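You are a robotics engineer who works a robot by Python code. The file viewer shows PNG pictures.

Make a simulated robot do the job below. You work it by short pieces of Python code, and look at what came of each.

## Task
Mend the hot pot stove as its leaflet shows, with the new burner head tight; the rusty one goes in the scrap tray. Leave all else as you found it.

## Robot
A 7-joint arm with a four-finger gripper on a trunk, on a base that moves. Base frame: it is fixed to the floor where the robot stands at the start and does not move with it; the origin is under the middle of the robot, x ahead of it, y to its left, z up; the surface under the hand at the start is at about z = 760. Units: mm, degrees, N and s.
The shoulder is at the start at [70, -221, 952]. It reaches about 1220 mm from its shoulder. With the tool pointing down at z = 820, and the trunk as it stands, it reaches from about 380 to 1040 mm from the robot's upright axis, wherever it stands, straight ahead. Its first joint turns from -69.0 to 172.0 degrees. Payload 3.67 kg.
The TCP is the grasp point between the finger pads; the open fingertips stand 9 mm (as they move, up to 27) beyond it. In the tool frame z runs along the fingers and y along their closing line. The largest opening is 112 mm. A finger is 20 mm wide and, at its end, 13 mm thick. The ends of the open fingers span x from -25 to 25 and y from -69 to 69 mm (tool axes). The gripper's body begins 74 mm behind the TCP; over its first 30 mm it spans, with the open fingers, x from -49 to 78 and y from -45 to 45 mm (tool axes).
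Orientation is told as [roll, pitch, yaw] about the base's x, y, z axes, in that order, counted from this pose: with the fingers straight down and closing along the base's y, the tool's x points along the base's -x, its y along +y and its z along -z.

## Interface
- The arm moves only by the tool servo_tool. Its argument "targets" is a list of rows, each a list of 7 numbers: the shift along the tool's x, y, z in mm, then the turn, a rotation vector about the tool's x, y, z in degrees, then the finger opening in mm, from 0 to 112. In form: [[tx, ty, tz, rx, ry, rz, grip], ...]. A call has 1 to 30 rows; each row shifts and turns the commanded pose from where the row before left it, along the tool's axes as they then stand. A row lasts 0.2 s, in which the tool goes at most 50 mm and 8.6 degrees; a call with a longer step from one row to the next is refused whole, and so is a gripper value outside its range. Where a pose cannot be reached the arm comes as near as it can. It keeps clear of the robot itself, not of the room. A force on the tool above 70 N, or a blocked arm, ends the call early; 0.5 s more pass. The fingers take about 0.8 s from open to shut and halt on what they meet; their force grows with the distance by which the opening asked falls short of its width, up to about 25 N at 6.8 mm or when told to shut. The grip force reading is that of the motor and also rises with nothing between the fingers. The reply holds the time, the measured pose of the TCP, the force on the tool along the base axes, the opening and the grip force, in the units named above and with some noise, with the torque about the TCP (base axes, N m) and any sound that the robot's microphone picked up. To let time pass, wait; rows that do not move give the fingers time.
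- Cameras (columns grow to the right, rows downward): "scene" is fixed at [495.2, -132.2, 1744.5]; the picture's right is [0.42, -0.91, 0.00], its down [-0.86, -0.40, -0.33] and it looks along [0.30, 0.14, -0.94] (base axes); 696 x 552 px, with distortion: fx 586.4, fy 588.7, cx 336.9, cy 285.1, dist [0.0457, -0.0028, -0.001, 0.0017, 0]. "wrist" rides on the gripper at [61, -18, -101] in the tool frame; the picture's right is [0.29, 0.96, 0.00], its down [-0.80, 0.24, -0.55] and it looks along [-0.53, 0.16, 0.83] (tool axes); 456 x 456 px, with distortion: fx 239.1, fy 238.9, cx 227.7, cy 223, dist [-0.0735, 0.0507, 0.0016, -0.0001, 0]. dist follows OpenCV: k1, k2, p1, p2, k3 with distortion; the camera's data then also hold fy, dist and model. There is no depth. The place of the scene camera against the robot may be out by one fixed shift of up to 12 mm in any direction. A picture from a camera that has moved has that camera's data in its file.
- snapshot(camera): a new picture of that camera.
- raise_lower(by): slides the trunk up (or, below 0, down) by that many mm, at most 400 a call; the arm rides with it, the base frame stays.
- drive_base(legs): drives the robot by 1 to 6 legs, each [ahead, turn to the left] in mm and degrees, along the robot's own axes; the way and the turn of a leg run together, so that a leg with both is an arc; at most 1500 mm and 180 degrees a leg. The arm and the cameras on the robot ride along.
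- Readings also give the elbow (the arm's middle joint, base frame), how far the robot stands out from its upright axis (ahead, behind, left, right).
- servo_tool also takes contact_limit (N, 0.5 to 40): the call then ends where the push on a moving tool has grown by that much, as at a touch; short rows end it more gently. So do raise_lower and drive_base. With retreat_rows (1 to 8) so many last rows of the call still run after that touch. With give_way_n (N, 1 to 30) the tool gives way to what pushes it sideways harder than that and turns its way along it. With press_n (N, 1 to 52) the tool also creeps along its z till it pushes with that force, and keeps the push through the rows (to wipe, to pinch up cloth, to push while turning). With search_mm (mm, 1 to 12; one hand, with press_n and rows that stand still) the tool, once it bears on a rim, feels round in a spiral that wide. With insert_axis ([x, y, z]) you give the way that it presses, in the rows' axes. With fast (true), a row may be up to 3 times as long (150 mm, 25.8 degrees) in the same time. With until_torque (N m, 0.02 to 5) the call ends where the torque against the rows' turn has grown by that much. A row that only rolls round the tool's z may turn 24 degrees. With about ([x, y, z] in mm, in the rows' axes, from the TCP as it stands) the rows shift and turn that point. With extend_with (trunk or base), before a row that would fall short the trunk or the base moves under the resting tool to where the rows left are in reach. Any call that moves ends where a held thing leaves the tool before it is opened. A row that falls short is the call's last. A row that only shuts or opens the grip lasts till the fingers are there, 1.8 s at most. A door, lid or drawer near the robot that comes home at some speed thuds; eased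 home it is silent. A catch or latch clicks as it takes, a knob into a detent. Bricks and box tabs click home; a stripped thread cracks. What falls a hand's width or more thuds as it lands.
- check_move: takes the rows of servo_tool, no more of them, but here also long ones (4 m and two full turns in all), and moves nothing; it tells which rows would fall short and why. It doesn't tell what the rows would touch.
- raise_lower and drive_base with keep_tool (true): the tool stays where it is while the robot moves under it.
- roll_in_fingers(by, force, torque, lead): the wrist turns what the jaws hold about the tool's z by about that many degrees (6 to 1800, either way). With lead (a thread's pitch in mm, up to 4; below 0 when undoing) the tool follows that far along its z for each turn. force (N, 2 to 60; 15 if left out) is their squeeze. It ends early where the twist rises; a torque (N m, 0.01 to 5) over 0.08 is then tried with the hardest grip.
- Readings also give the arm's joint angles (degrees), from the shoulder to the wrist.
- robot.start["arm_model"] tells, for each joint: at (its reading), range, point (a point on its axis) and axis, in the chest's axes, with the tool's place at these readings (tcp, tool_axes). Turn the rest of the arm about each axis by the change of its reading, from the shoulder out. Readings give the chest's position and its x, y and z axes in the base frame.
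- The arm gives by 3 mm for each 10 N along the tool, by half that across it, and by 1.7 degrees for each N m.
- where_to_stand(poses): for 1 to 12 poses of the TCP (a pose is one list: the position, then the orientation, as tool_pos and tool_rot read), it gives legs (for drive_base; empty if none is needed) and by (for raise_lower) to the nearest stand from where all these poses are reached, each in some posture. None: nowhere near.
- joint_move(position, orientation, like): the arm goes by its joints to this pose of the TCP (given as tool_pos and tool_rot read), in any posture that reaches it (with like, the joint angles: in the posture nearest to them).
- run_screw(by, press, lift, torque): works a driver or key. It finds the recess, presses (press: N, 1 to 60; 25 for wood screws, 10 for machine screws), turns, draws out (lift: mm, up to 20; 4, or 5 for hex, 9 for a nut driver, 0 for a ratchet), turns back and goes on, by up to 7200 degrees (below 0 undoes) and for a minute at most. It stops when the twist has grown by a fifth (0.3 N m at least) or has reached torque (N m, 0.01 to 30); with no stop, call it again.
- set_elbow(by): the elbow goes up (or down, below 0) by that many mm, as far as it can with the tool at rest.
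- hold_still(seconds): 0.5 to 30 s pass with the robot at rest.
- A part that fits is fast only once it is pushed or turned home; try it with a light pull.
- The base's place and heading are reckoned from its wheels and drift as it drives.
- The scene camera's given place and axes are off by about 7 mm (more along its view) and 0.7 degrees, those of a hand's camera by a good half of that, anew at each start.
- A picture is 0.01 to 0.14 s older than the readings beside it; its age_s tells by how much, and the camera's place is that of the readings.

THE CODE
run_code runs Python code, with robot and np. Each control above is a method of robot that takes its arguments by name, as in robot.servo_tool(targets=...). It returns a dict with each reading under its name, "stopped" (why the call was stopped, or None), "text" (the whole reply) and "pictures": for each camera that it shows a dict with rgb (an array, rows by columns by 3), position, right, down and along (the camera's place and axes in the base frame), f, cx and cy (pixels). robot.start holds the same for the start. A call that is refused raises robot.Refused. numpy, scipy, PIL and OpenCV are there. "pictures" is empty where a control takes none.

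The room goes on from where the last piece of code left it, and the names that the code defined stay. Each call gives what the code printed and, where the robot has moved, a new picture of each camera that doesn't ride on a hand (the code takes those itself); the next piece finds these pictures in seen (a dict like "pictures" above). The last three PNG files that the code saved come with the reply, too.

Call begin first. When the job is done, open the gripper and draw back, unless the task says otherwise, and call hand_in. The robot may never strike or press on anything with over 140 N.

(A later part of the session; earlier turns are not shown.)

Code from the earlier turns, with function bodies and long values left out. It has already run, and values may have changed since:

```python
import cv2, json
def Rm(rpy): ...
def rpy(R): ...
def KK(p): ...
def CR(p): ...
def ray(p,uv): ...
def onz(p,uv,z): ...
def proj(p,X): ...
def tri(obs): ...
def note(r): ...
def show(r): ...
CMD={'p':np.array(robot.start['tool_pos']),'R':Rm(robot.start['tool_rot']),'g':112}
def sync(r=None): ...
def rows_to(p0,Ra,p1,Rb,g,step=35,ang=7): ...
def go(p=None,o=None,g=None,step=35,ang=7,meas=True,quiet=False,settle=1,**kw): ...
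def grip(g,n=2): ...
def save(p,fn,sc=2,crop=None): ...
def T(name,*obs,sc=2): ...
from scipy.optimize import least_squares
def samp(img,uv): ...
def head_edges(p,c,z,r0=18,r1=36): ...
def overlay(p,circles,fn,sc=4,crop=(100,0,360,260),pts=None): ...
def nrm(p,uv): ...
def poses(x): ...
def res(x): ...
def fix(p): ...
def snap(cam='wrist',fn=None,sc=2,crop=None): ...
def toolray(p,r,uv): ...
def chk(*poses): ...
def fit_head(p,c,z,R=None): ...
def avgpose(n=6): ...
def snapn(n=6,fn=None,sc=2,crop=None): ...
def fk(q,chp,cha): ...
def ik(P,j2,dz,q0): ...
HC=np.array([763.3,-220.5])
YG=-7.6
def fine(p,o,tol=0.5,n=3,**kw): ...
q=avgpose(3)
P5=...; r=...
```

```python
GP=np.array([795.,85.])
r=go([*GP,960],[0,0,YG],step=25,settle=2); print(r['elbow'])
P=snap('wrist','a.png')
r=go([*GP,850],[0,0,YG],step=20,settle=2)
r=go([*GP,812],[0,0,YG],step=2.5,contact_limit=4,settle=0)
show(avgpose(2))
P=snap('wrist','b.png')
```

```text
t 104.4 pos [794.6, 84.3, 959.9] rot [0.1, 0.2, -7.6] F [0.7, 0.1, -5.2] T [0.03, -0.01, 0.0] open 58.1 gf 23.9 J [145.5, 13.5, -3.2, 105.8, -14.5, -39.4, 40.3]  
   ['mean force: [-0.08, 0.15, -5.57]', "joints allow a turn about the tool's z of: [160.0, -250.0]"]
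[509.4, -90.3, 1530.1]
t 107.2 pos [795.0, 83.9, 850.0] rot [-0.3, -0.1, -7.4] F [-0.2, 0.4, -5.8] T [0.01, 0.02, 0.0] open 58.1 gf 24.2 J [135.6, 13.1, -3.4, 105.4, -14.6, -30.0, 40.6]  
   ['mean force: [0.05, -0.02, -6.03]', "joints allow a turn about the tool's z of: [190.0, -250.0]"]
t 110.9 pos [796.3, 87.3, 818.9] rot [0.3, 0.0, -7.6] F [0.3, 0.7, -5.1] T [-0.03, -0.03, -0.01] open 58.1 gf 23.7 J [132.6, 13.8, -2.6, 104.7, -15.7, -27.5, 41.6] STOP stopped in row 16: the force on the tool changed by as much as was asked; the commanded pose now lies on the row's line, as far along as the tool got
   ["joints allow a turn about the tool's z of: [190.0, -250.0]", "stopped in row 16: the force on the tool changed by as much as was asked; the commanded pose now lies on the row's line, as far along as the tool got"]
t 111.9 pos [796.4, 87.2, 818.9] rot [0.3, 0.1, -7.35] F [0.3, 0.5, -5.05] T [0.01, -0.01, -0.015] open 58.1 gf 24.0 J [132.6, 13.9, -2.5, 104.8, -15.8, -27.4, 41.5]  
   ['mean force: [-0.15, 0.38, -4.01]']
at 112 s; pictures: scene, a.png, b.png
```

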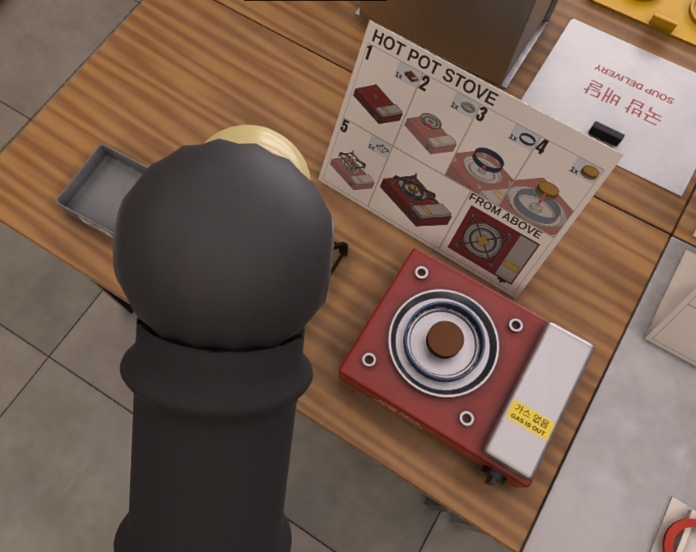

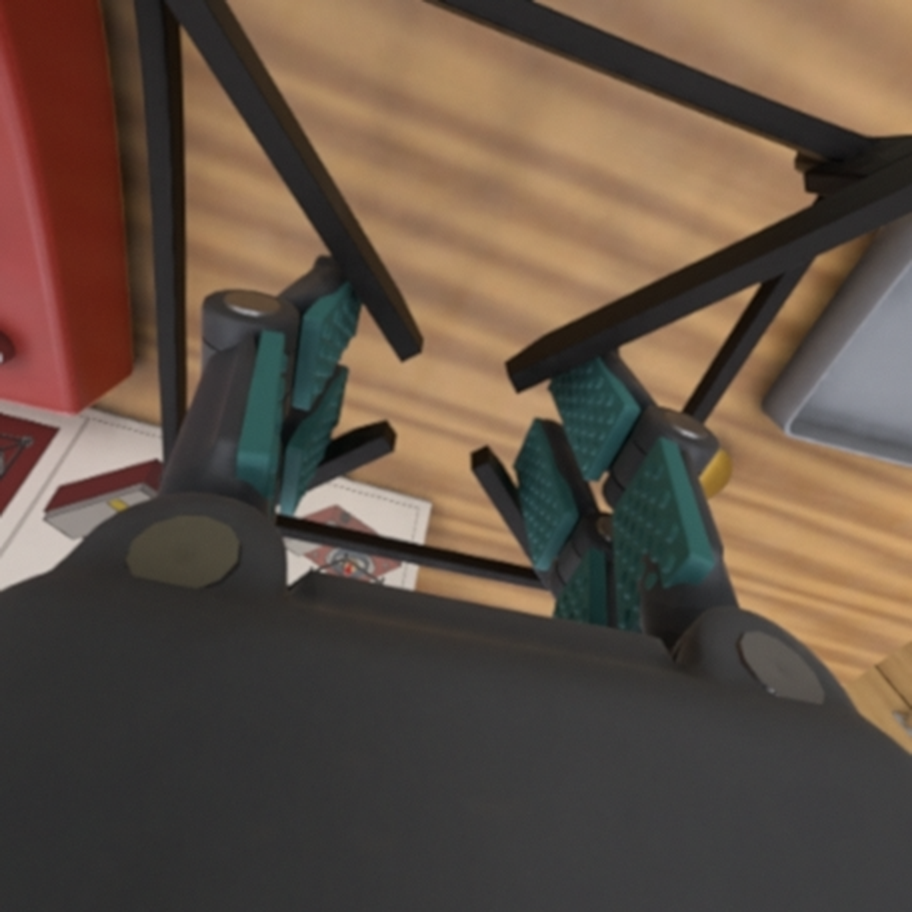

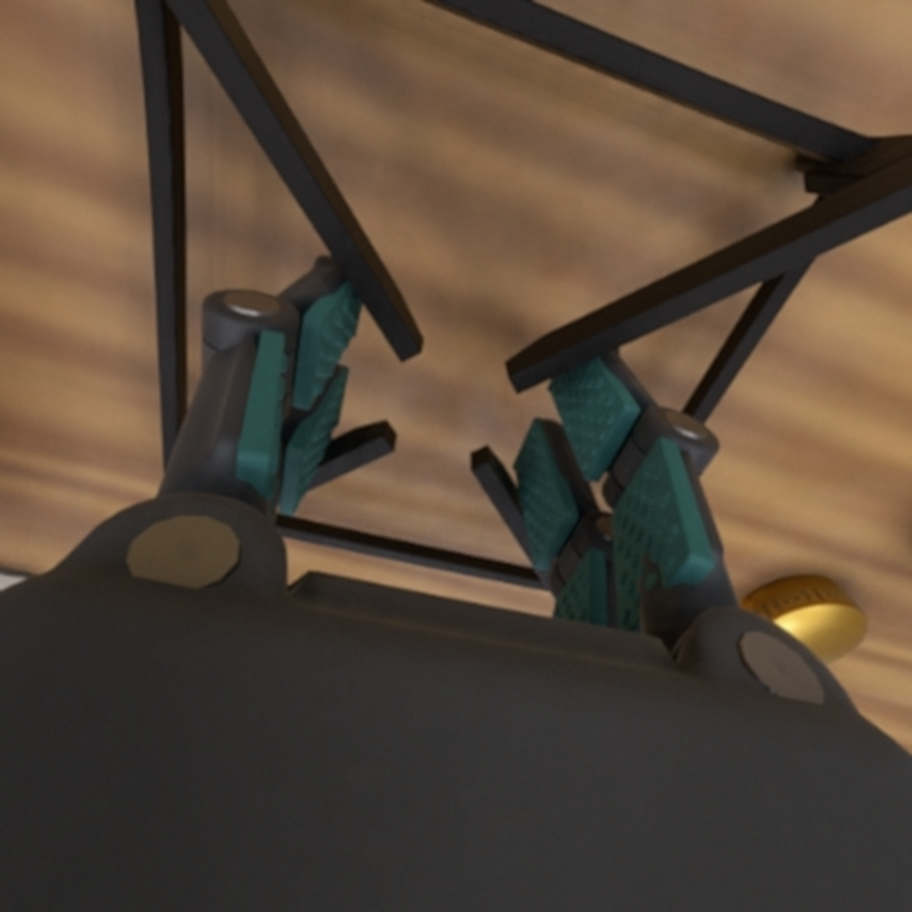

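```python
r=note(robot.servo_tool(targets=[[0,0,1.0,0,0,0,44],[0,0,0,0,0,0,44],[0,0,0,0,0,0,44]])); show(r)
GREST=avgpose(2); show(GREST)
r=grip(62,2); r=grip(76,2)
r=go([*GREST['tool_pos'][:2],880],[0,0,YG],step=15,settle=2); PG=snap('wrist','a.png')
r=go([*GP,950],[0,0,YG],quiet=True)
r=go([*HC,950],[0,0,YG],quiet=True)
r=go([*HC,905],[0,0,YG],settle=3); print(r['elbow'])
P1=snap('wrist','b.png'); fit_head(P1,HC,863.5)
```

```text
t 112.7 pos [796.4, 87.1, 818.8] rot [0.3, 0.1, -7.5] F [0.4, 0.1, -2.8] T [0.44, 0.35, 0.08] open 58.1 gf 23.8 J [132.6, 13.8, -2.6, 104.8, -15.8, -27.4, 41.6]  
   ['mean force: [0.02, -0.13, -4.75]', "joints allow a turn about the tool's z of: [190.0, -250.0]"]
t 113.7 pos [796.4, 87.25, 818.85] rot [0.3, 0.05, -7.4] F [-0.05, 0.0, -3.5] T [-0.105, 0.13, -0.025] open 58.1 gf 23.4 J [132.6, 13.9, -2.5, 104.8, -15.8, -27.4, 41.5]  
   ['mean force: [0.2, 0.28, -4.07]']
t 115.6 pos [796.5, 85.8, 816.1] rot [0.3, 0.1, -7.4] F [0.7, -0.4, -0.5] T [-0.02, -0.02, -0.01] open 61.8 gf 0.1 J [132.5, 13.9, -2.6, 104.8, -15.8, -27.4, 41.4]  
   ['mean force: [0.05, 0.02, -0.82]', "joints allow a turn about the tool's z of: [190.0, -250.0]"]
t 116.3 pos [795.8, 86.8, 816.6] rot [0.3, 0.2, -7.4] F [0.7, -0.4, 0.5] T [0.01, -0.01, 0.01] open 75.7 gf 0.0 J [132.5, 14.0, -2.6, 104.7, -15.8, -27.5, 41.4]  
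   ['mean force: [0.07, 0.11, -0.22]', "joints allow a turn about the tool's z of: [190.0, -250.0]"]
t 118.1 pos [794.9, 87.4, 879.1] rot [0.0, -0.2, -8.0] F [-0.7, 0.6, 0.0] T [-0.02, -0.02, -0.02] open 75.7 gf 0.0 J [138.3, 13.1, -3.2, 105.7, -14.7, -32.1, 41.2]  
   ['mean force: [-0.33, -0.16, -0.13]', "joints allow a turn about the tool's z of: [180.0, -250.0]"]
t 122.9 pos [761.8, -222.7, 904.1] rot [0.3, 0.4, -7.5] F [0.5, 0.5, 0.6] T [0.03, -0.02, 0.01] open 75.7 gf 0.1 J [157.0, 31.3, -28.1, 116.4, -27.2, -30.9, 24.2]  
   ['mean force: [0.18, 0.05, -0.61]', "joints allow a turn about the tool's z of: [230.0, -220.0]"]
[497.1, -290.3, 1522.2]
head 42 [764.07, -218.36, 28.31] 0.1
at 123 s; pictures: scene, a.png, b.png
```

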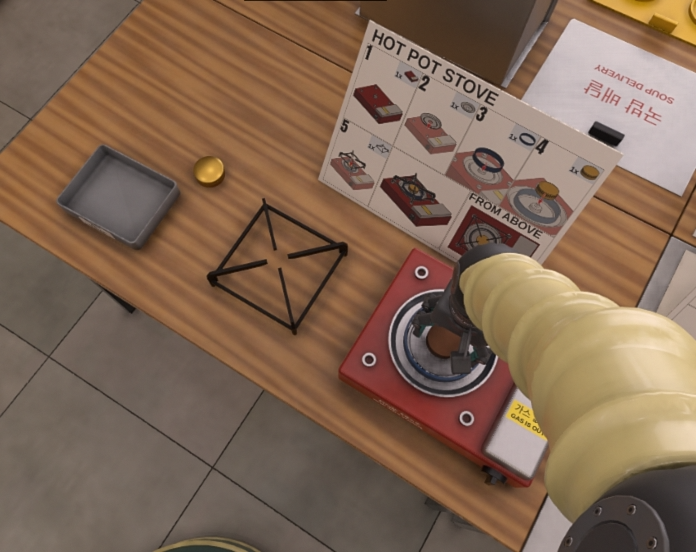

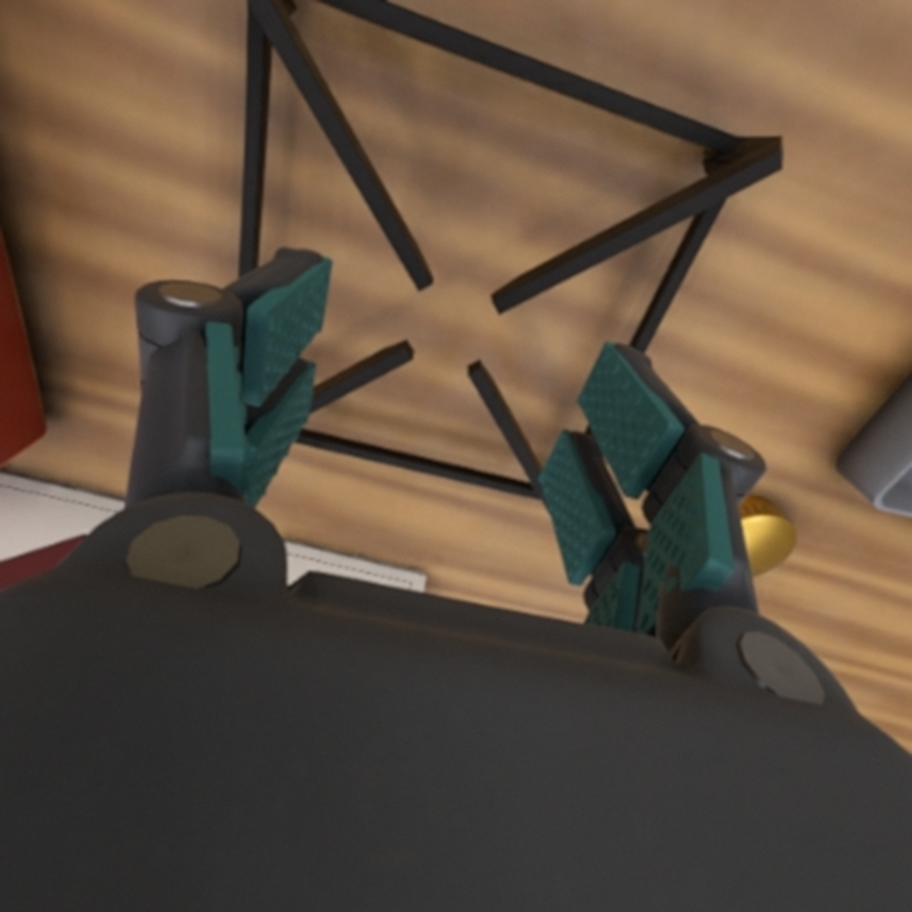

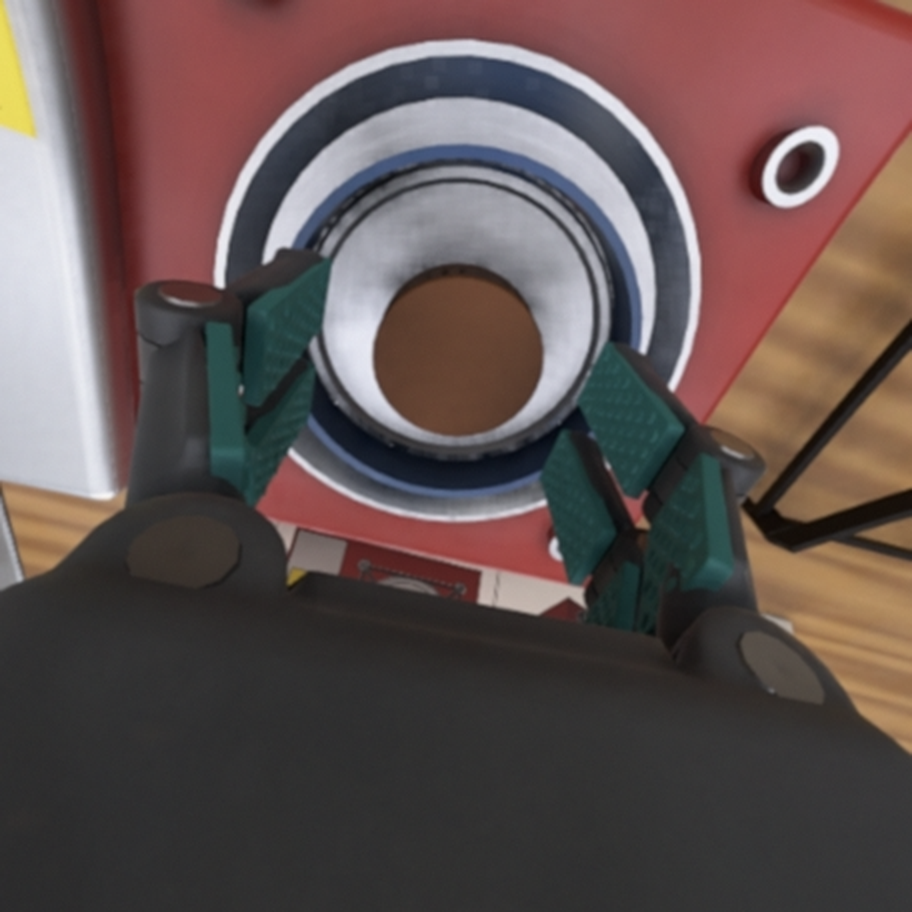

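```python
HC=np.array([763.7,-219.3])
r=go([*HC,895],[0,0,YG],g=68,settle=3)
r=go([*HC,871],[0,0,YG],step=4,contact_limit=4,settle=2)
show(avgpose(3))
Pa=snap('wrist','a.png'); 
r=grip(58,2); r=grip(52,3); r=grip(40,3)
q=avgpose(3); show(q); GR_OLD=q
Pb=snap('wrist','b.png')
```

```text
t 123.9 pos [764.0, -218.2, 895.2] rot [-0.1, -0.3, -8.0] F [-0.7, -0.7, -0.9] T [-0.01, 0.02, -0.01] open 67.5 gf 0.1 J [155.5, 30.9, -27.6, 116.4, -27.1, -29.2, 25.1]  
   ['mean force: [0.01, -0.22, -0.13]', "joints allow a turn about the tool's z of: [230.0, -220.0]"]
t 125.8 pos [764.1, -219.2, 871.5] rot [-0.2, 0.1, -7.4] F [-1.6, 1.0, 0.2] T [0.02, -0.01, 0.02] open 67.5 gf 0.0 J [153.2, 32.2, -27.0, 116.0, -28.6, -27.8, 25.8]  
   ['mean force: [-0.19, -0.11, -0.33]', "joints allow a turn about the tool's z of: [230.0, -230.0]"]
t 127.3 pos [764.13, -219.2, 871.5] rot [-0.2, 0.1, -7.4] F [-0.27, 0.27, -0.6] T [-0.01, -0.013, 0.02] open 67.5 gf 0.0 J [153.2, 32.2, -27.0, 116.0, -28.6, -27.8, 25.8]  
   ['mean force: [0.3, -0.19, 0.02]']
t 128.1 pos [763.6, -219.5, 871.4] rot [-0.2, 0.1, -7.4] F [-0.5, -0.2, 0.3] T [0.04, 0.01, 0.02] open 57.8 gf 0.1 J [153.3, 32.2, -27.1, 116.1, -28.6, -27.8, 25.7]  
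   ['mean force: [-0.16, 0.27, -0.1]', "joints allow a turn about the tool's z of: [230.0, -230.0]"]
t 129.1 pos [763.9, -218.6, 871.6] rot [-0.1, 0.2, -7.4] F [0.1, 1.4, 0.4] T [0.0, 0.01, 0.0] open 53.3 gf 3.8 J [153.2, 32.3, -27.0, 116.1, -28.5, -27.8, 25.7]  
   ['mean force: [0.0, 1.83, 0.57]', "joints allow a turn about the tool's z of: [230.0, -230.0]"]
t 130.1 pos [764.0, -218.6, 871.6] rot [-0.2, 0.2, -7.4] F [-1.1, 3.3, -0.5] T [-0.06, 0.01, -0.01] open 53.3 gf 23.3 J [153.3, 32.3, -26.9, 116.0, -28.5, -27.9, 25.7]  
   ['mean force: [-0.77, 2.09, -0.1]', "joints allow a turn about the tool's z of: [230.0, -230.0]"]
t 131.7 pos [764.0, -218.6, 871.6] rot [-0.2, 0.2, -7.43] F [-1.27, 2.03, -0.07] T [-0.007, -0.023, -0.007] open 53.3 gf 23.6 J [153.3, 32.3, -26.9, 116.0, -28.5, -27.9, 25.7]  
   ['mean force: [-1.75, 2.18, 0.16]']
at 132 s; pictures: scene, a.png, b.png
```

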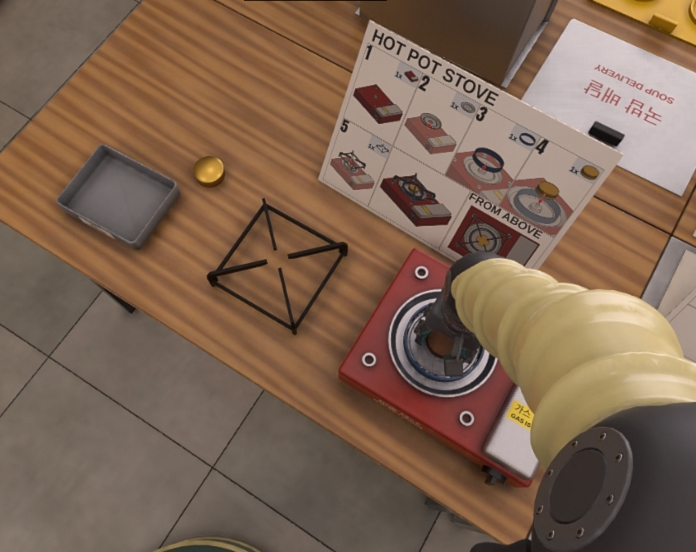

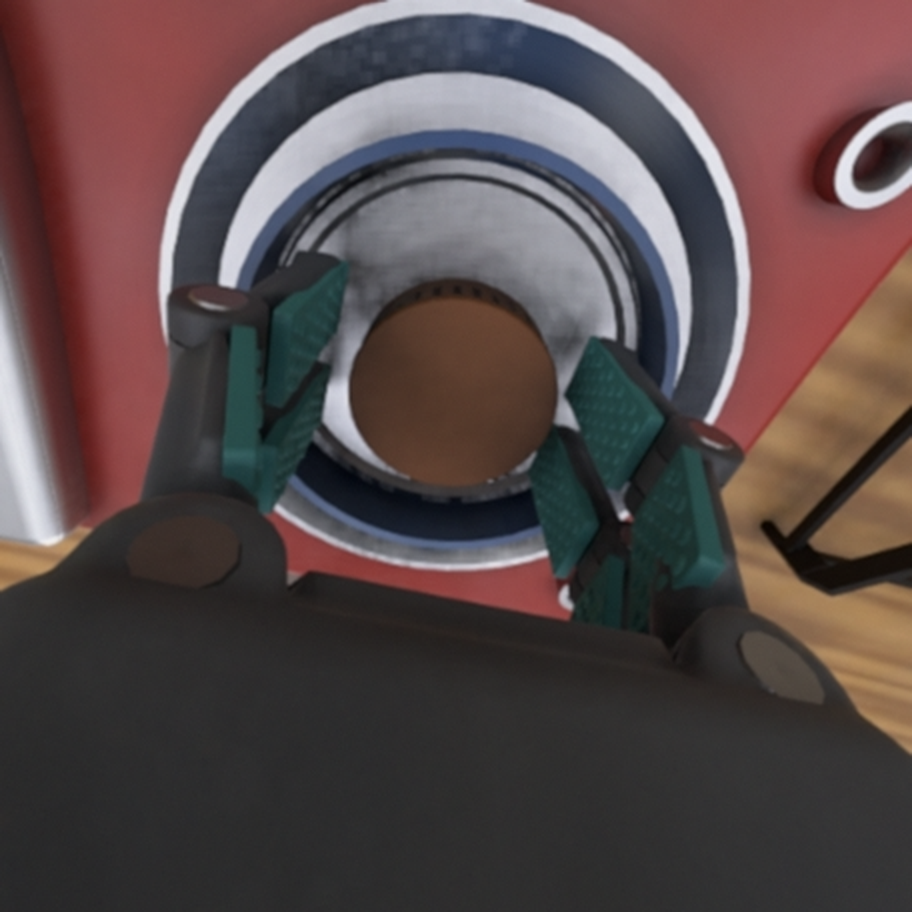

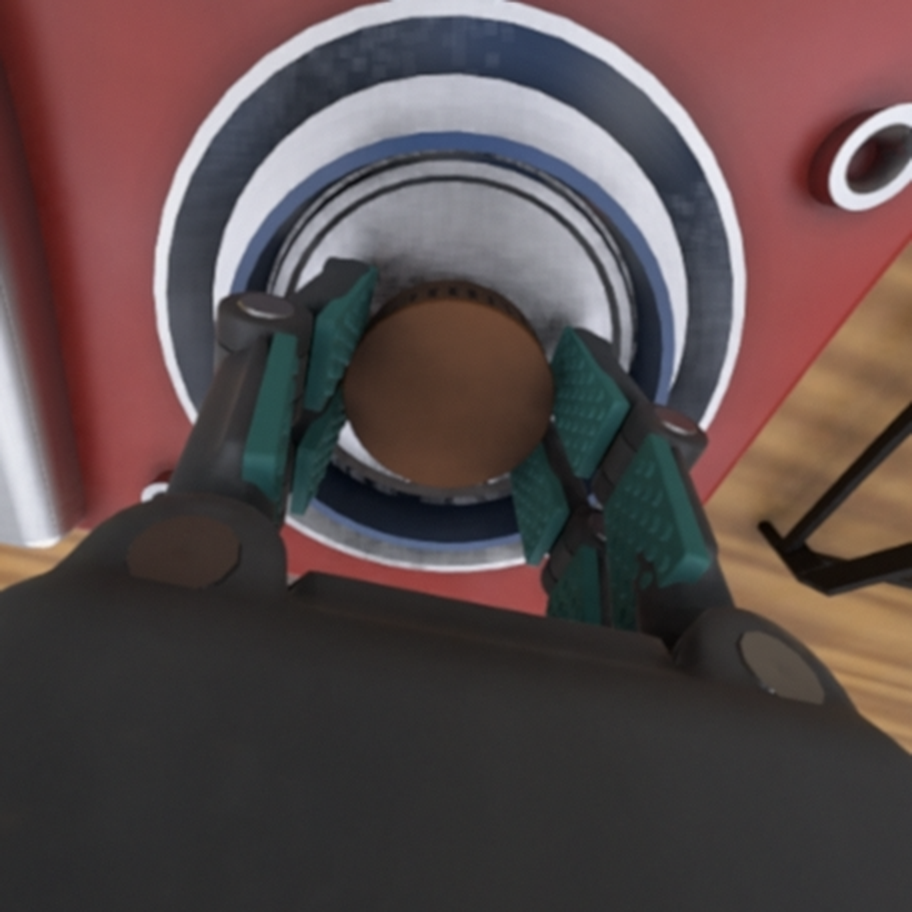

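```python
for i in range(5):
    r=note(robot.servo_tool(targets=[[0,0,0,0,0,-1.5,40]]*2+[[0,0,0,0,0,0,40]],until_torque=1.2)); show(r)
    if r['stopped']: break
Pc=snap('wrist','a.png')
```

```text
t 132.3 pos [764.0, -218.6, 871.6] rot [0.1, 0.2, -5.3] F [0.6, 3.5, -0.3] T [0.0, 0.01, -0.29] open 53.3 gf 23.7 J [153.5, 32.6, -26.8, 116.1, -29.4, -28.0, 24.2]  
   ["joints allow a turn about the tool's z of: [230.0, -220.0]"]
t 133.0 pos [764.0, -218.6, 871.6] rot [0.0, 0.3, -2.0] F [-3.0, 5.7, 0.4] T [0.04, -0.05, -0.3] open 53.3 gf 23.7 J [153.7, 33.2, -26.6, 116.0, -30.7, -28.4, 22.0]  
   ["joints allow a turn about the tool's z of: [230.0, -220.0]"]
t 133.7 pos [764.0, -218.5, 871.6] rot [0.0, 0.3, 0.9] F [0.4, 7.5, 0.6] T [0.02, 0.01, -0.27] open 53.3 gf 23.4 J [154.0, 33.6, -26.4, 116.0, -31.8, -28.6, 20.1]  
   ["joints allow a turn about the tool's z of: [240.0, -220.0]"]
t 134.5 pos [764.0, -218.5, 871.6] rot [-0.2, 0.2, 4.1] F [2.1, 4.5, 0.0] T [-0.03, 0.0, -0.27] open 53.3 gf 23.7 J [154.3, 34.0, -26.1, 116.1, -33.0, -28.9, 18.0]  
   ["joints allow a turn about the tool's z of: [240.0, -210.0]"]
t 135.2 pos [764.0, -218.5, 871.7] rot [0.0, 0.3, 7.0] F [1.7, 3.9, -0.4] T [0.0, -0.06, -0.23] open 53.3 gf 23.8 J [154.6, 34.4, -25.9, 116.1, -34.2, -29.2, 15.9]  
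   ["joints allow a turn about the tool's z of: [240.0, -210.0]"]
at 135 s; pictures: scene, a.png
```

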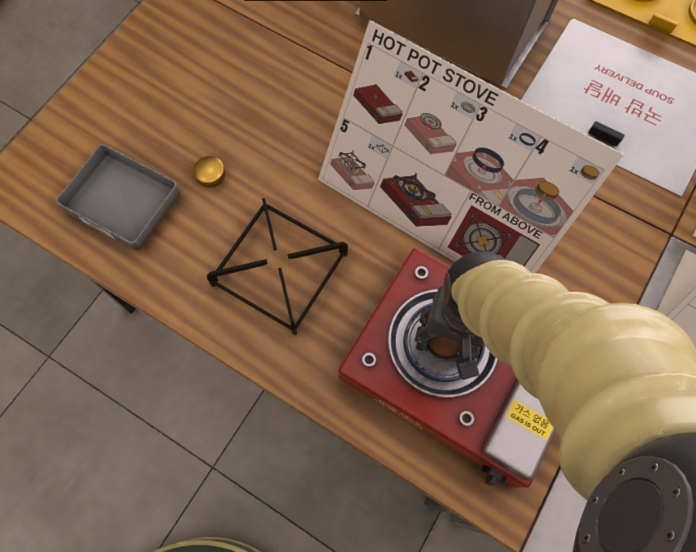

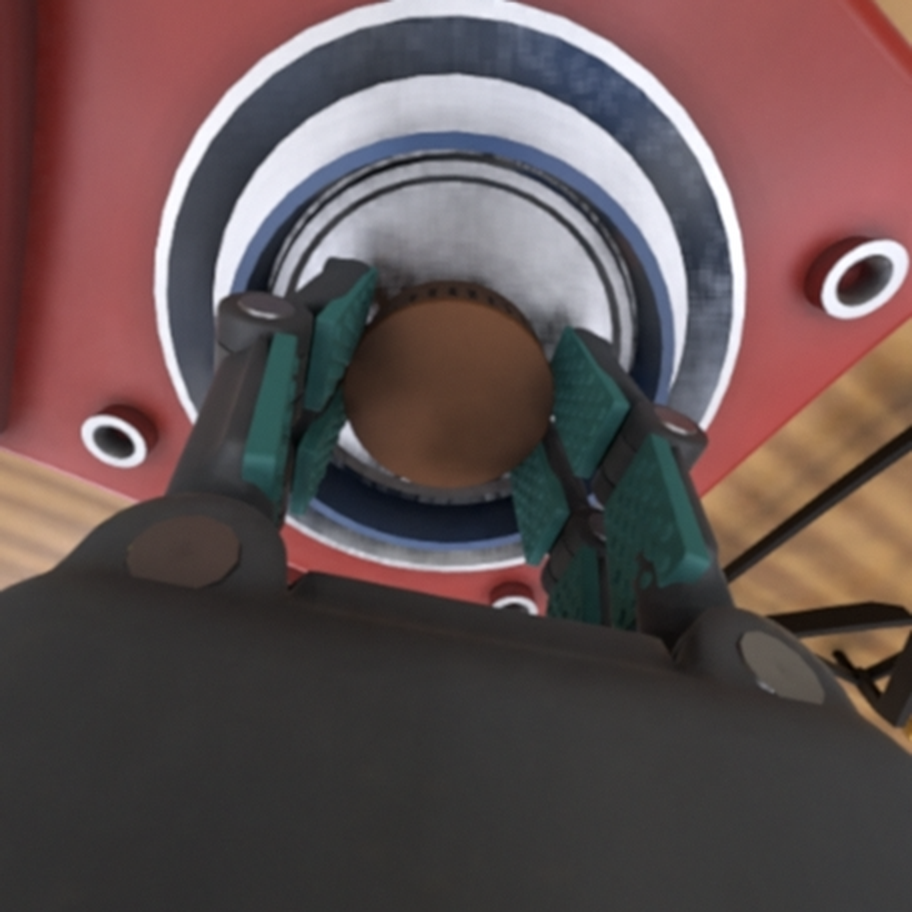

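```python
for i in range(7):
    r=note(robot.servo_tool(targets=[[0,0,-0.02,0,0,-5,40]]*3+[[0,0,0,0,0,0,40]]*2,until_torque=1.0)); print(r['tool_pos'],r['tool_rot'],r['contact_force'],r['torque'],r['stopped'],[l for l in r['text'].split('\n') if 'mean' in l or 'sound' in l])
    if r['stopped']: break
print(r['elbow'],r['joint angles'])
Pc=snap('wrist','a.png')
```

```text
[763.9, -218.3, 871.7] [-0.1, 0.2, 22.4] [1.8, 2.7, -0.8] [0.01, 0.01, -0.01] None ['mean force: [1.33, 3.61, 0.11]']
[763.8, -218.3, 871.8] [-0.1, 0.1, 37.5] [0.6, 3.8, -0.1] [-0.05, 0.01, -0.02] None ['mean force: [1.47, 3.65, 0.38]']
[763.7, -218.3, 871.9] [-0.1, 0.1, 52.6] [1.4, 4.2, 1.1] [-0.03, -0.03, -0.04] None ['mean force: [1.94, 5.02, -0.21]']
[763.6, -218.3, 872.0] [-0.1, 0.1, 67.5] [0.4, 6.5, 0.8] [-0.02, 0.02, -0.01] None ['mean force: [0.13, 6.41, 0.84]']
[763.5, -218.3, 872.0] [-0.1, 0.0, 82.3] [-1.9, 4.6, 1.4] [-0.01, 0.03, -0.05] None ['mean force: [-2.47, 5.39, 2.17]']
[763.4, -218.3, 872.1] [-0.1, -0.1, 97.5] [-2.0, 6.0, 1.2] [0.0, -0.05, -0.04] None ['mean force: [-2.55, 4.64, 1.3]']
[762.8, -219.3, 872.2] [-0.1, -0.4, 112.5] [-3.5, 6.2, 1.7] [0.01, 0.0, -0.02] None ['mean force: [-2.38, 4.6, 1.26]']
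[498.7, -418.2, 1446.7] [162.6, 48.3, -20.8, 116.1, -58.5, -40.6, -70.6]
at 143 s; pictures: scene, a.png
```

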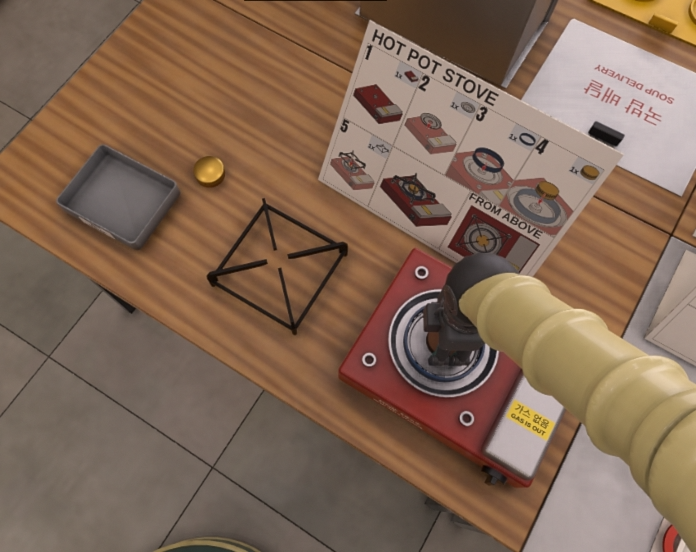

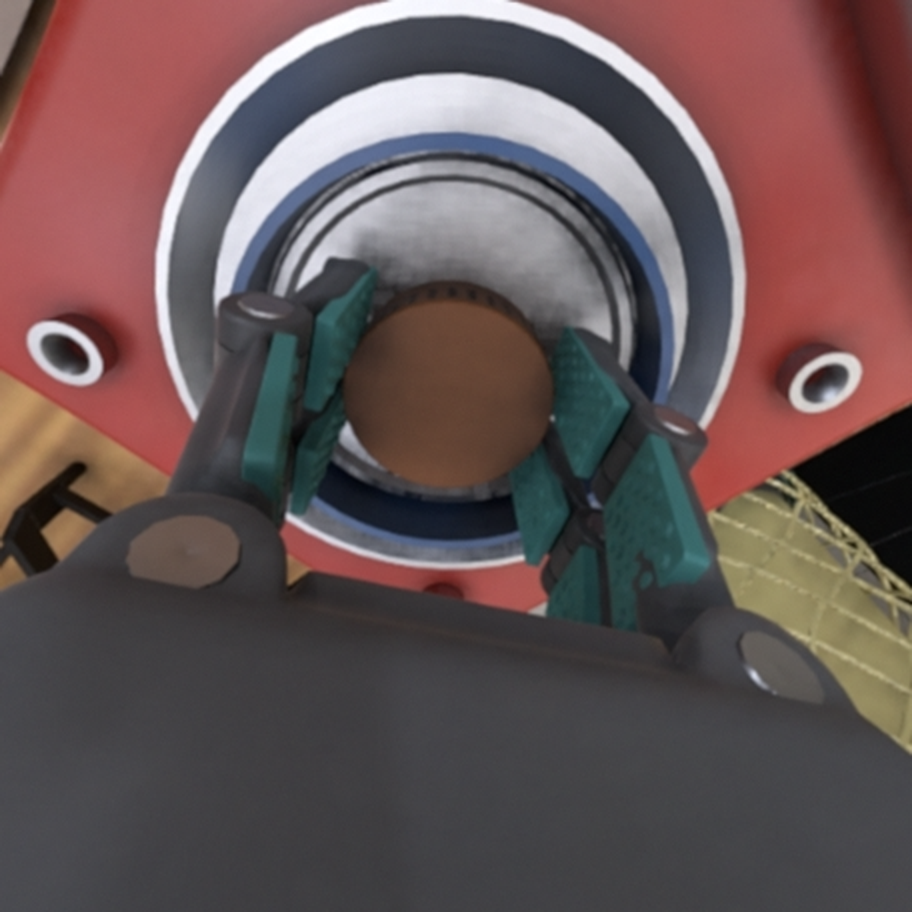

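```python
HC=np.array([763.6,-218.5])
r=grip(66,2)
r=go([*HC,872.2],[0,0,20],ang=8,settle=3)
q=fine([*HC,872.2],[0,0,20],tol=0.6)
r=note(robot.roll_in_fingers(by=-720,force=15,lead=-2)); show(r)
Pc=snap('wrist','a.png')
```

```text
t 144.6 pos [763.1, -219.2, 872.4] rot [-0.1, -0.4, 112.5] F [-0.3, 0.2, -0.6] T [0.01, 0.0, -0.03] open 65.8 gf 0.2 J [162.7, 48.2, -20.7, 116.2, -58.5, -40.6, -70.6]  
   ['mean force: [-0.34, 0.58, 0.17]', "joints allow a turn about the tool's z of: [350.0, -110.0]"]
t 147.6 pos [763.6, -218.8, 872.7] rot [-0.2, 0.1, 20.2] F [0.6, -0.7, -0.6] T [0.02, 0.03, 0.0] open 65.8 gf 0.1 J [152.7, 31.3, -27.3, 116.0, -26.2, -27.3, -3.9]  
   ['mean force: [-0.37, -0.21, -0.14]', "joints allow a turn about the tool's z of: [250.0, -200.0]"]
fine [764.73, -219.7, 872.8] [0.0, 0.2, 20.3] [0.3, -0.27, 0.37] [0.013, -0.013, 0.0]
t 200.7 pos [759.9, -222.3, 879.1] rot [0.4, 0.4, -159.2] F [0.4, 0.0, -0.7] T [0.01, -0.01, -0.02] open 67.2 gf 0.1 J [166.5, 52.1, -20.1, 116.9, -64.8, -45.3, -154.5]  
   ['mean force: [-0.21, -0.44, -0.15]', 'fingers rolled: -720.0', 'strokes: 5']
at 201 s; pictures: scene, a.png
```

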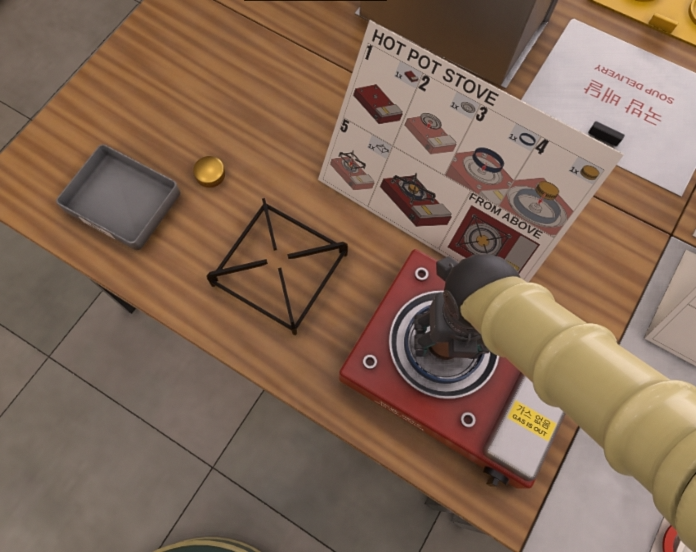

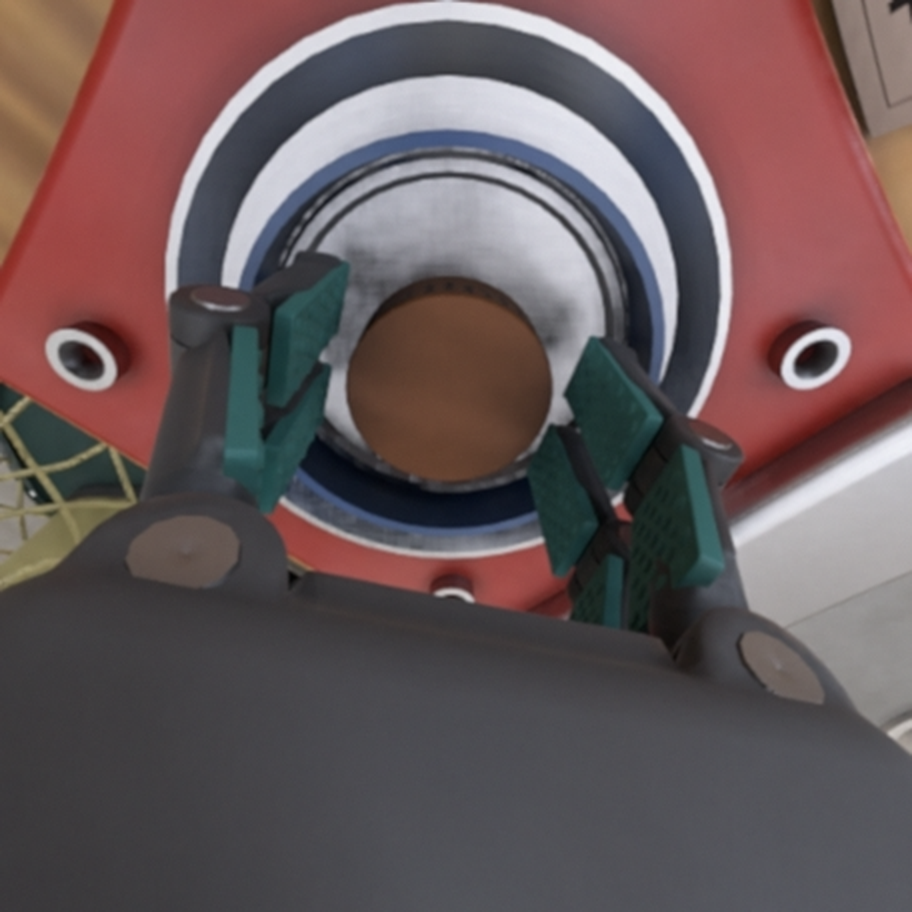

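```python
def circ_edges(p,c,z,r0,r1,kind='rise',ch=None,angs=None):
    pts=[]
    for a in (np.radians(np.arange(0,360,3)) if angs is None else angs):
        rr=np.arange(r0,r1,.15); X=np.c_[c[0]+rr*np.cos(a),c[1]+rr*np.sin(a),np.full(len(rr),z)]
        uv=proj(p,X)
        if uv.min()<1 or uv.max()>454: continue
        if mask2[np.round(uv[:,1]).astype(int),np.round(uv[:,0]).astype(int)].min()==0: continue
        col=samp(p['rgb'],uv); v=ch(col); g=np.gradient(np.convolve(np.pad(v,3,'edge'),np.ones(7)/7,'valid'))
        if kind=='fall': g=-g
        k=np.argmax(g)
        if 2<k<len(rr)-3 and g[k]>1.0: pts.append(uv[k])
    return np.array(pts)
mask2=np.full((456,456),255,np.uint8)
cv2.fillPoly(mask2,[np.array([[0,135],[70,135],[140,118],[195,125],[178,180],[170,225],[150,262],[160,280],[262,295],[252,235],[275,200],[275,160],[300,160],[375,210],[385,290],[456,290],[456,456],[0,456]])],0)
def fit_pan(p,c,z=838,show_=True):
    c=np.array(c[:2],float)
    for it in range(2):
        E=circ_edges(p,c,z,80,100,'fall',lambda col:col[:,1]+col[:,2]-col[:,0]); P=np.array([onz(p,uv,z) for uv in E])
        f=least_squares(lambda x:np.hypot(P[:,0]-x[0],P[:,1]-x[1])-x[2],[*c,90],loss='cauchy',f_scale=.4); c=f.x[:2]
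    if show_: print('pan',len(P),np.round(f.x,2).tolist(),np.median(np.abs(f.fun)).round(2))
    return f.x
for z in (832,836,840):
    print(z); fit_pan(Pb,HC,z); fit_pan(P1,HC,z); fit_pan(P5,HC,z); fit_pan(Pc,HC,z)
def fit_top(p,c,z,ch=lambda col:col[:,2]-col[:,0],fixR=None):
    c=np.array(c[:2],float)
    for it in range(2):
        E=circ_edges(p,c,z,22,33,'rise',ch); P=np.array([onz(p,uv,z) for uv in E]); cd=p['position'][:2]-c; cd/=np.linalg.norm(cd); m=((P[:,:2]-c)@cd)<12
        f=least_squares(lambda x:np.hypot(P[m,0]-x[0],P[m,1]-x[1])-x[2],[*c,28],loss='cauchy',f_scale=.3); c=f.x[:2]
    print('top',m.sum(),np.round(f.x,2).tolist()); return f.x
show(avgpose(2))
overlay(Pc,[(761.5,-221,868,28),(761.5,-221,848,28)],'a.png',crop=(120,80,330,290),sc=5)
```

```text
832
pan 47 [769.11, -218.72, 95.05] 0.07
pan 71 [769.07, -217.46, 93.25] 0.09
pan 71 [767.91, -218.45, 91.88] 0.13
pan 51 [764.3, -220.42, 89.72] 1.11
836
pan 39 [767.29, -218.94, 92.43] 0.05
pan 65 [767.56, -217.72, 91.15] 0.08
pan 70 [766.8, -218.56, 90.3] 0.11
pan 55 [758.19, -223.69, 93.1] 0.06
840
pan 35 [765.71, -219.19, 89.97] 0.06
pan 62 [766.06, -217.99, 89.05] 0.08
pan 70 [765.66, -218.71, 88.71] 0.14
pan 52 [759.59, -222.66, 90.63] 0.05
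t 201.8 pos [759.9, -222.2, 879.1] rot [0.4, 0.4, -159.2] F [0.45, -0.2, 0.5] T [-0.015, -0.01, 0.005] open 67.2 gf 0.1 J [166.5, 52.1, -20.1, 116.9, -64.8, -45.3, -154.5]  
   ['mean force: [0.11, -0.28, -0.18]']
at 202 s; pictures: scene, a.png
```

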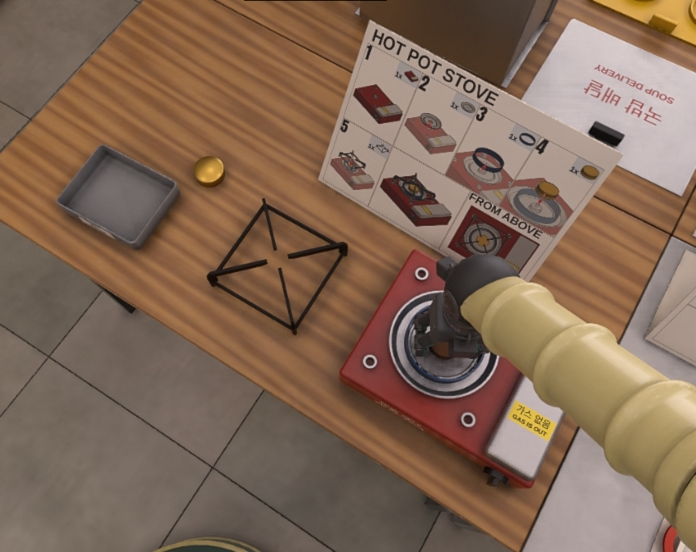

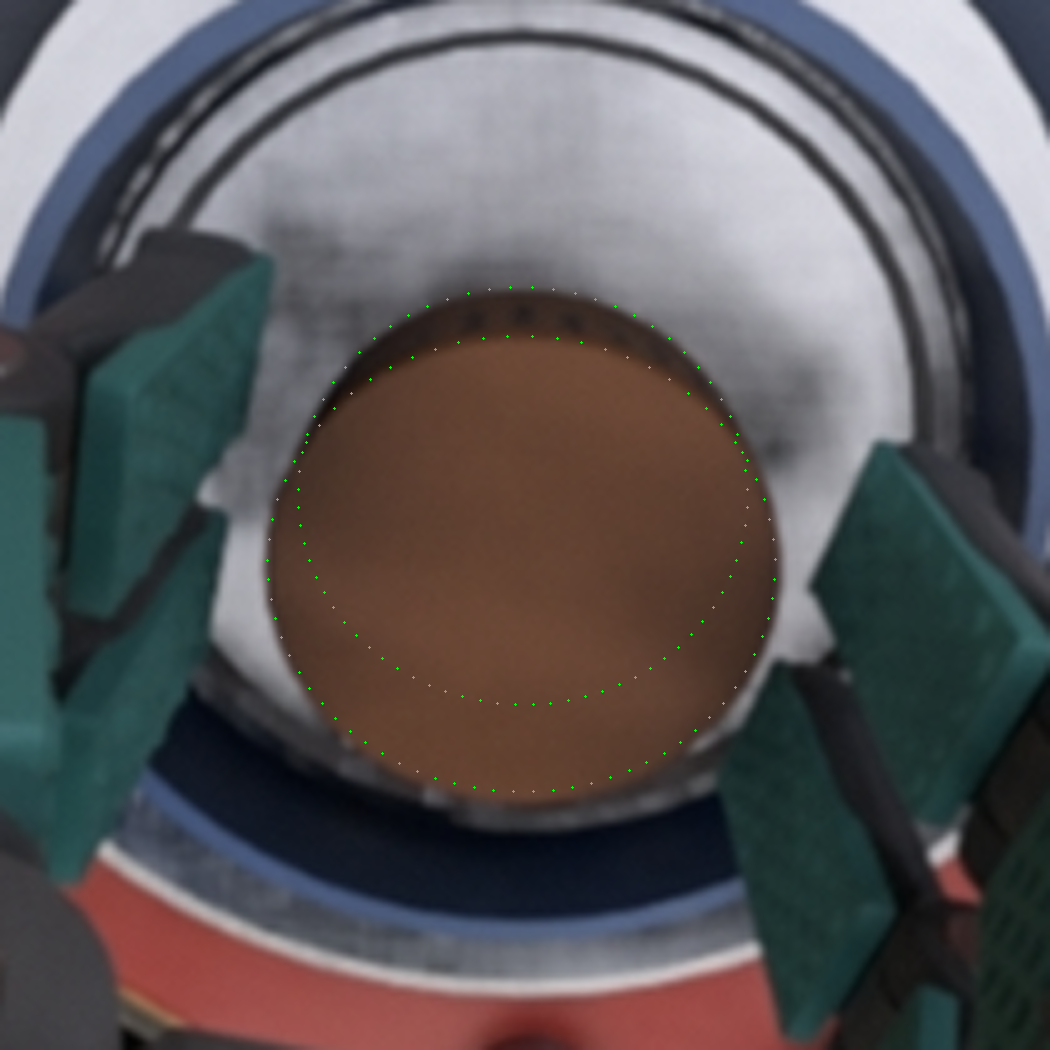

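```python
HC=np.array([761.2,-221.3])
r=go([*HC,877.5],[0,0,110],ang=8.5,quiet=True)
r=go([*HC,877.5],[0,0,0],ang=8.5,settle=3)
Pd=snap('wrist'); fit_pan(Pd,HC,843.5)
r=note(robot.roll_in_fingers(by=-540,force=15,lead=-2.2)); show(r)
Pc=snap('wrist','a.png'); fit_pan(Pc,HC,843.5)
```

```text
t 207.5 pos [761.9, -222.6, 879.1] rot [0.4, -0.1, 0.0] F [-0.3, 0.2, -0.9] T [0.0, 0.02, 0.0] open 65.7 gf 0.1 J [145.3, 18.3, -35.2, 116.5, 16.0, -26.3, -21.1]  
   ['mean force: [-0.22, 0.05, -0.13]', "joints allow a turn about the tool's z of: [240.0, -220.0]"]
pan 46 [762.54, -220.36, 88.09] 0.07
t 229.1 pos [761.7, -220.4, 886.7] rot [-0.1, -0.3, -159.9] F [0.5, -1.3, -1.1] T [-0.04, 0.0, 0.03] open 53.9 gf 24.8 J [166.5, 50.8, -20.4, 116.4, -61.4, -45.4, -156.5] STOP it has come off its thread and is still held
   ['fingers rolled: -380.0', 'strokes: 3', 'stopped: it has come off its thread and is still held']
pan 54 [761.43, -221.24, 86.99] 0.09
at 229 s; pictures: scene, a.png
```

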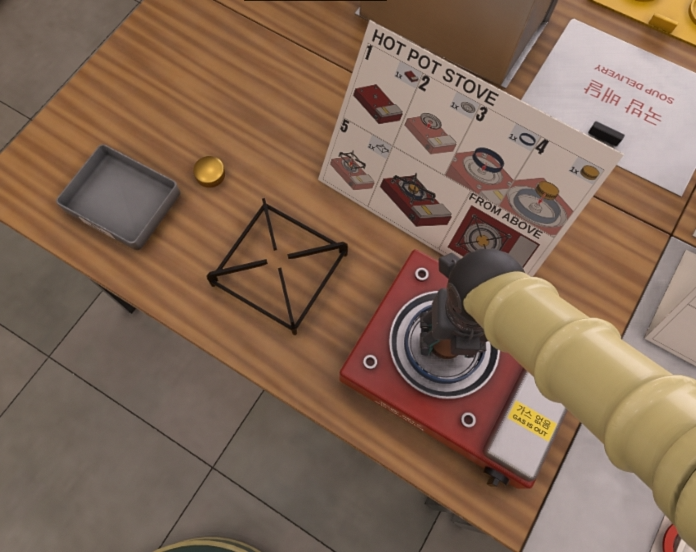

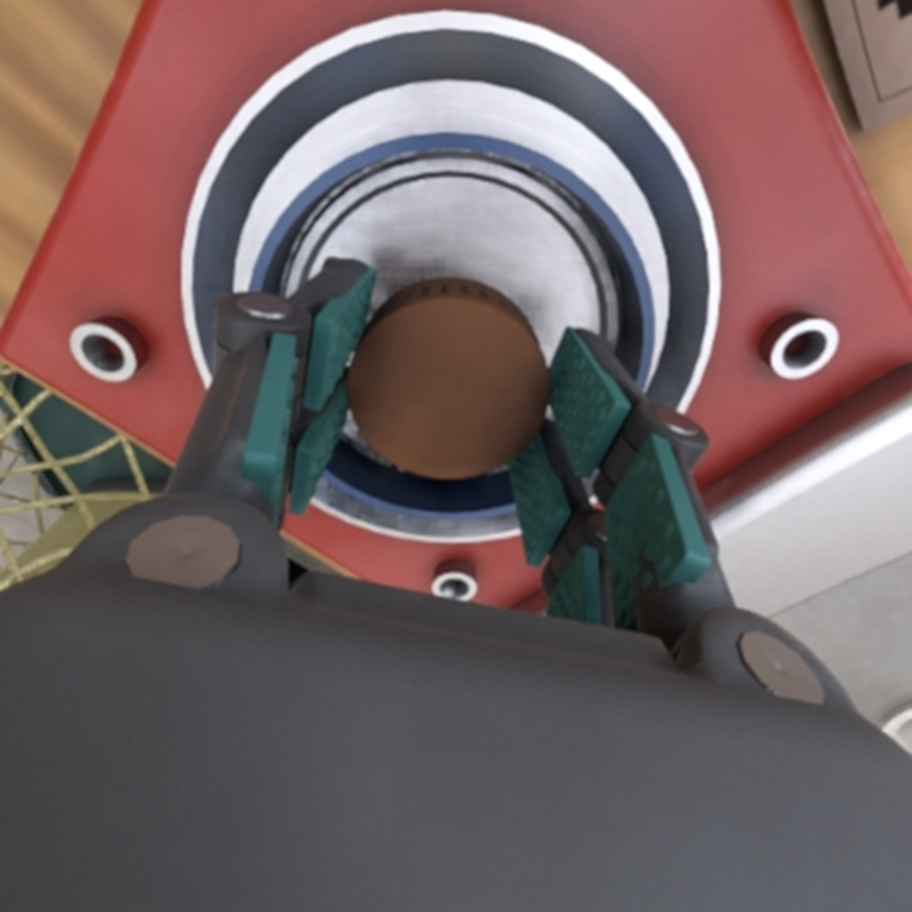

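```python
OFF=avgpose(2); show(OFF); P_OFF=Pc
CMD['g']=40
r=go([761.7,-220.4,905],None,step=4,contact_limit=5,settle=2)
if not r['stopped']:
    r=go([761.7,-220.4,960],None,settle=1,quiet=True)
    r=go([761.7,-220.4,960],[0,0,100],ang=8.5,quiet=True)
    r=go([761.7,-220.4,960],[0,0,0],ang=8.5,settle=3)
    r=go([790,-150,960],[0,0,0],settle=3)
    Pe=snap('wrist','a.png')
```

```text
t 230.1 pos [761.75, -220.3, 886.8] rot [-0.1, -0.3, -159.7] F [0.85, -0.2, -1.5] T [-0.01, -0.015, 0.0] open 53.9 gf 24.4 J [166.5, 50.8, -20.3, 116.4, -61.4, -45.4, -156.5]  
   ['mean force: [0.04, -0.04, -1.3]']
t 231.7 pos [762.5, -220.4, 907.4] rot [0.0, -0.3, -159.7] F [-0.1, -0.6, -2.4] T [0.0, 0.02, -0.01] open 53.9 gf 24.8 J [168.4, 50.1, -20.5, 116.4, -60.0, -47.1, -157.5]  
   ['mean force: [0.05, 0.19, -0.99]', "joints allow a turn about the tool's z of: [360.0, -10.0]"]
t 239.7 pos [761.2, -222.4, 959.3] rot [0.0, -0.4, -0.2] F [0.0, 0.5, -0.6] T [-0.04, 0.0, 0.04] open 53.9 gf 24.6 J [145.9, 6.9, -43.3, 116.6, 31.3, -37.1, -33.9]  
   ['mean force: [-0.03, 0.2, -1.06]', "joints allow a turn about the tool's z of: [240.0, -200.0]"]
t 241.1 pos [789.2, -149.6, 960.8] rot [0.0, 0.1, -0.3] F [-0.3, 0.1, -1.2] T [0.01, 0.03, 0.02] open 53.9 gf 24.4 J [142.5, 1.9, -39.1, 112.9, 33.7, -40.6, -28.2]  
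   ['mean force: [0.01, 0.09, -1.44]', "joints allow a turn about the tool's z of: [230.0, -230.0]"]
at 241 s; pictures: scene, a.png
```

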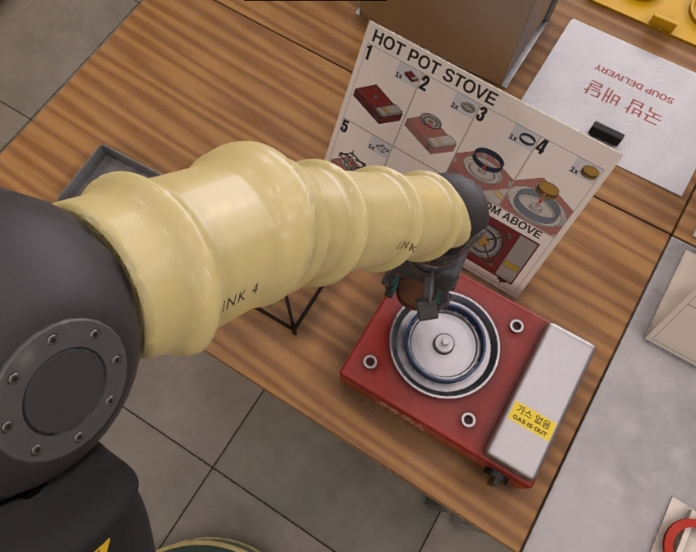

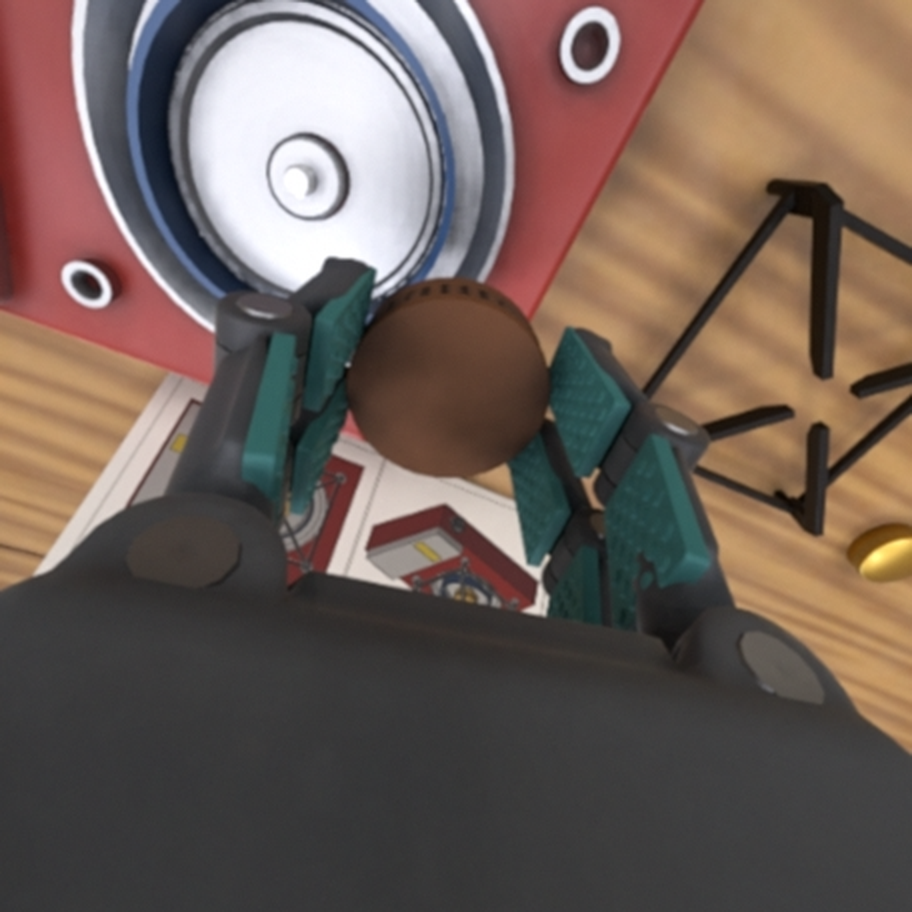

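```python
print(r['elbow'])
chk([800,410,920,0,0,20],[800,410,785,0,0,20])
r=go([800,410,920],[0,0,10],step=30,settle=3); print(r['elbow'])
Pf=snap('wrist','a.png')
```

```text
[482.0, -7.1, 1524.1]
every row is in reach
t 245.9 pos [799.2, 409.4, 919.2] rot [-0.1, -0.2, 10.0] F [0.1, 0.4, -1.2] T [-0.01, 0.0, -0.02] open 53.9 gf 24.7 J [127.1, -14.4, -2.6, 75.0, 13.3, -52.0, 23.8]  
   ['mean force: [0.04, 0.61, -1.44]', "joints allow a turn about the tool's z of: [40.0, -240.0]"]
[468.4, 183.5, 1405.5]
at 246 s; pictures: scene, a.png
```

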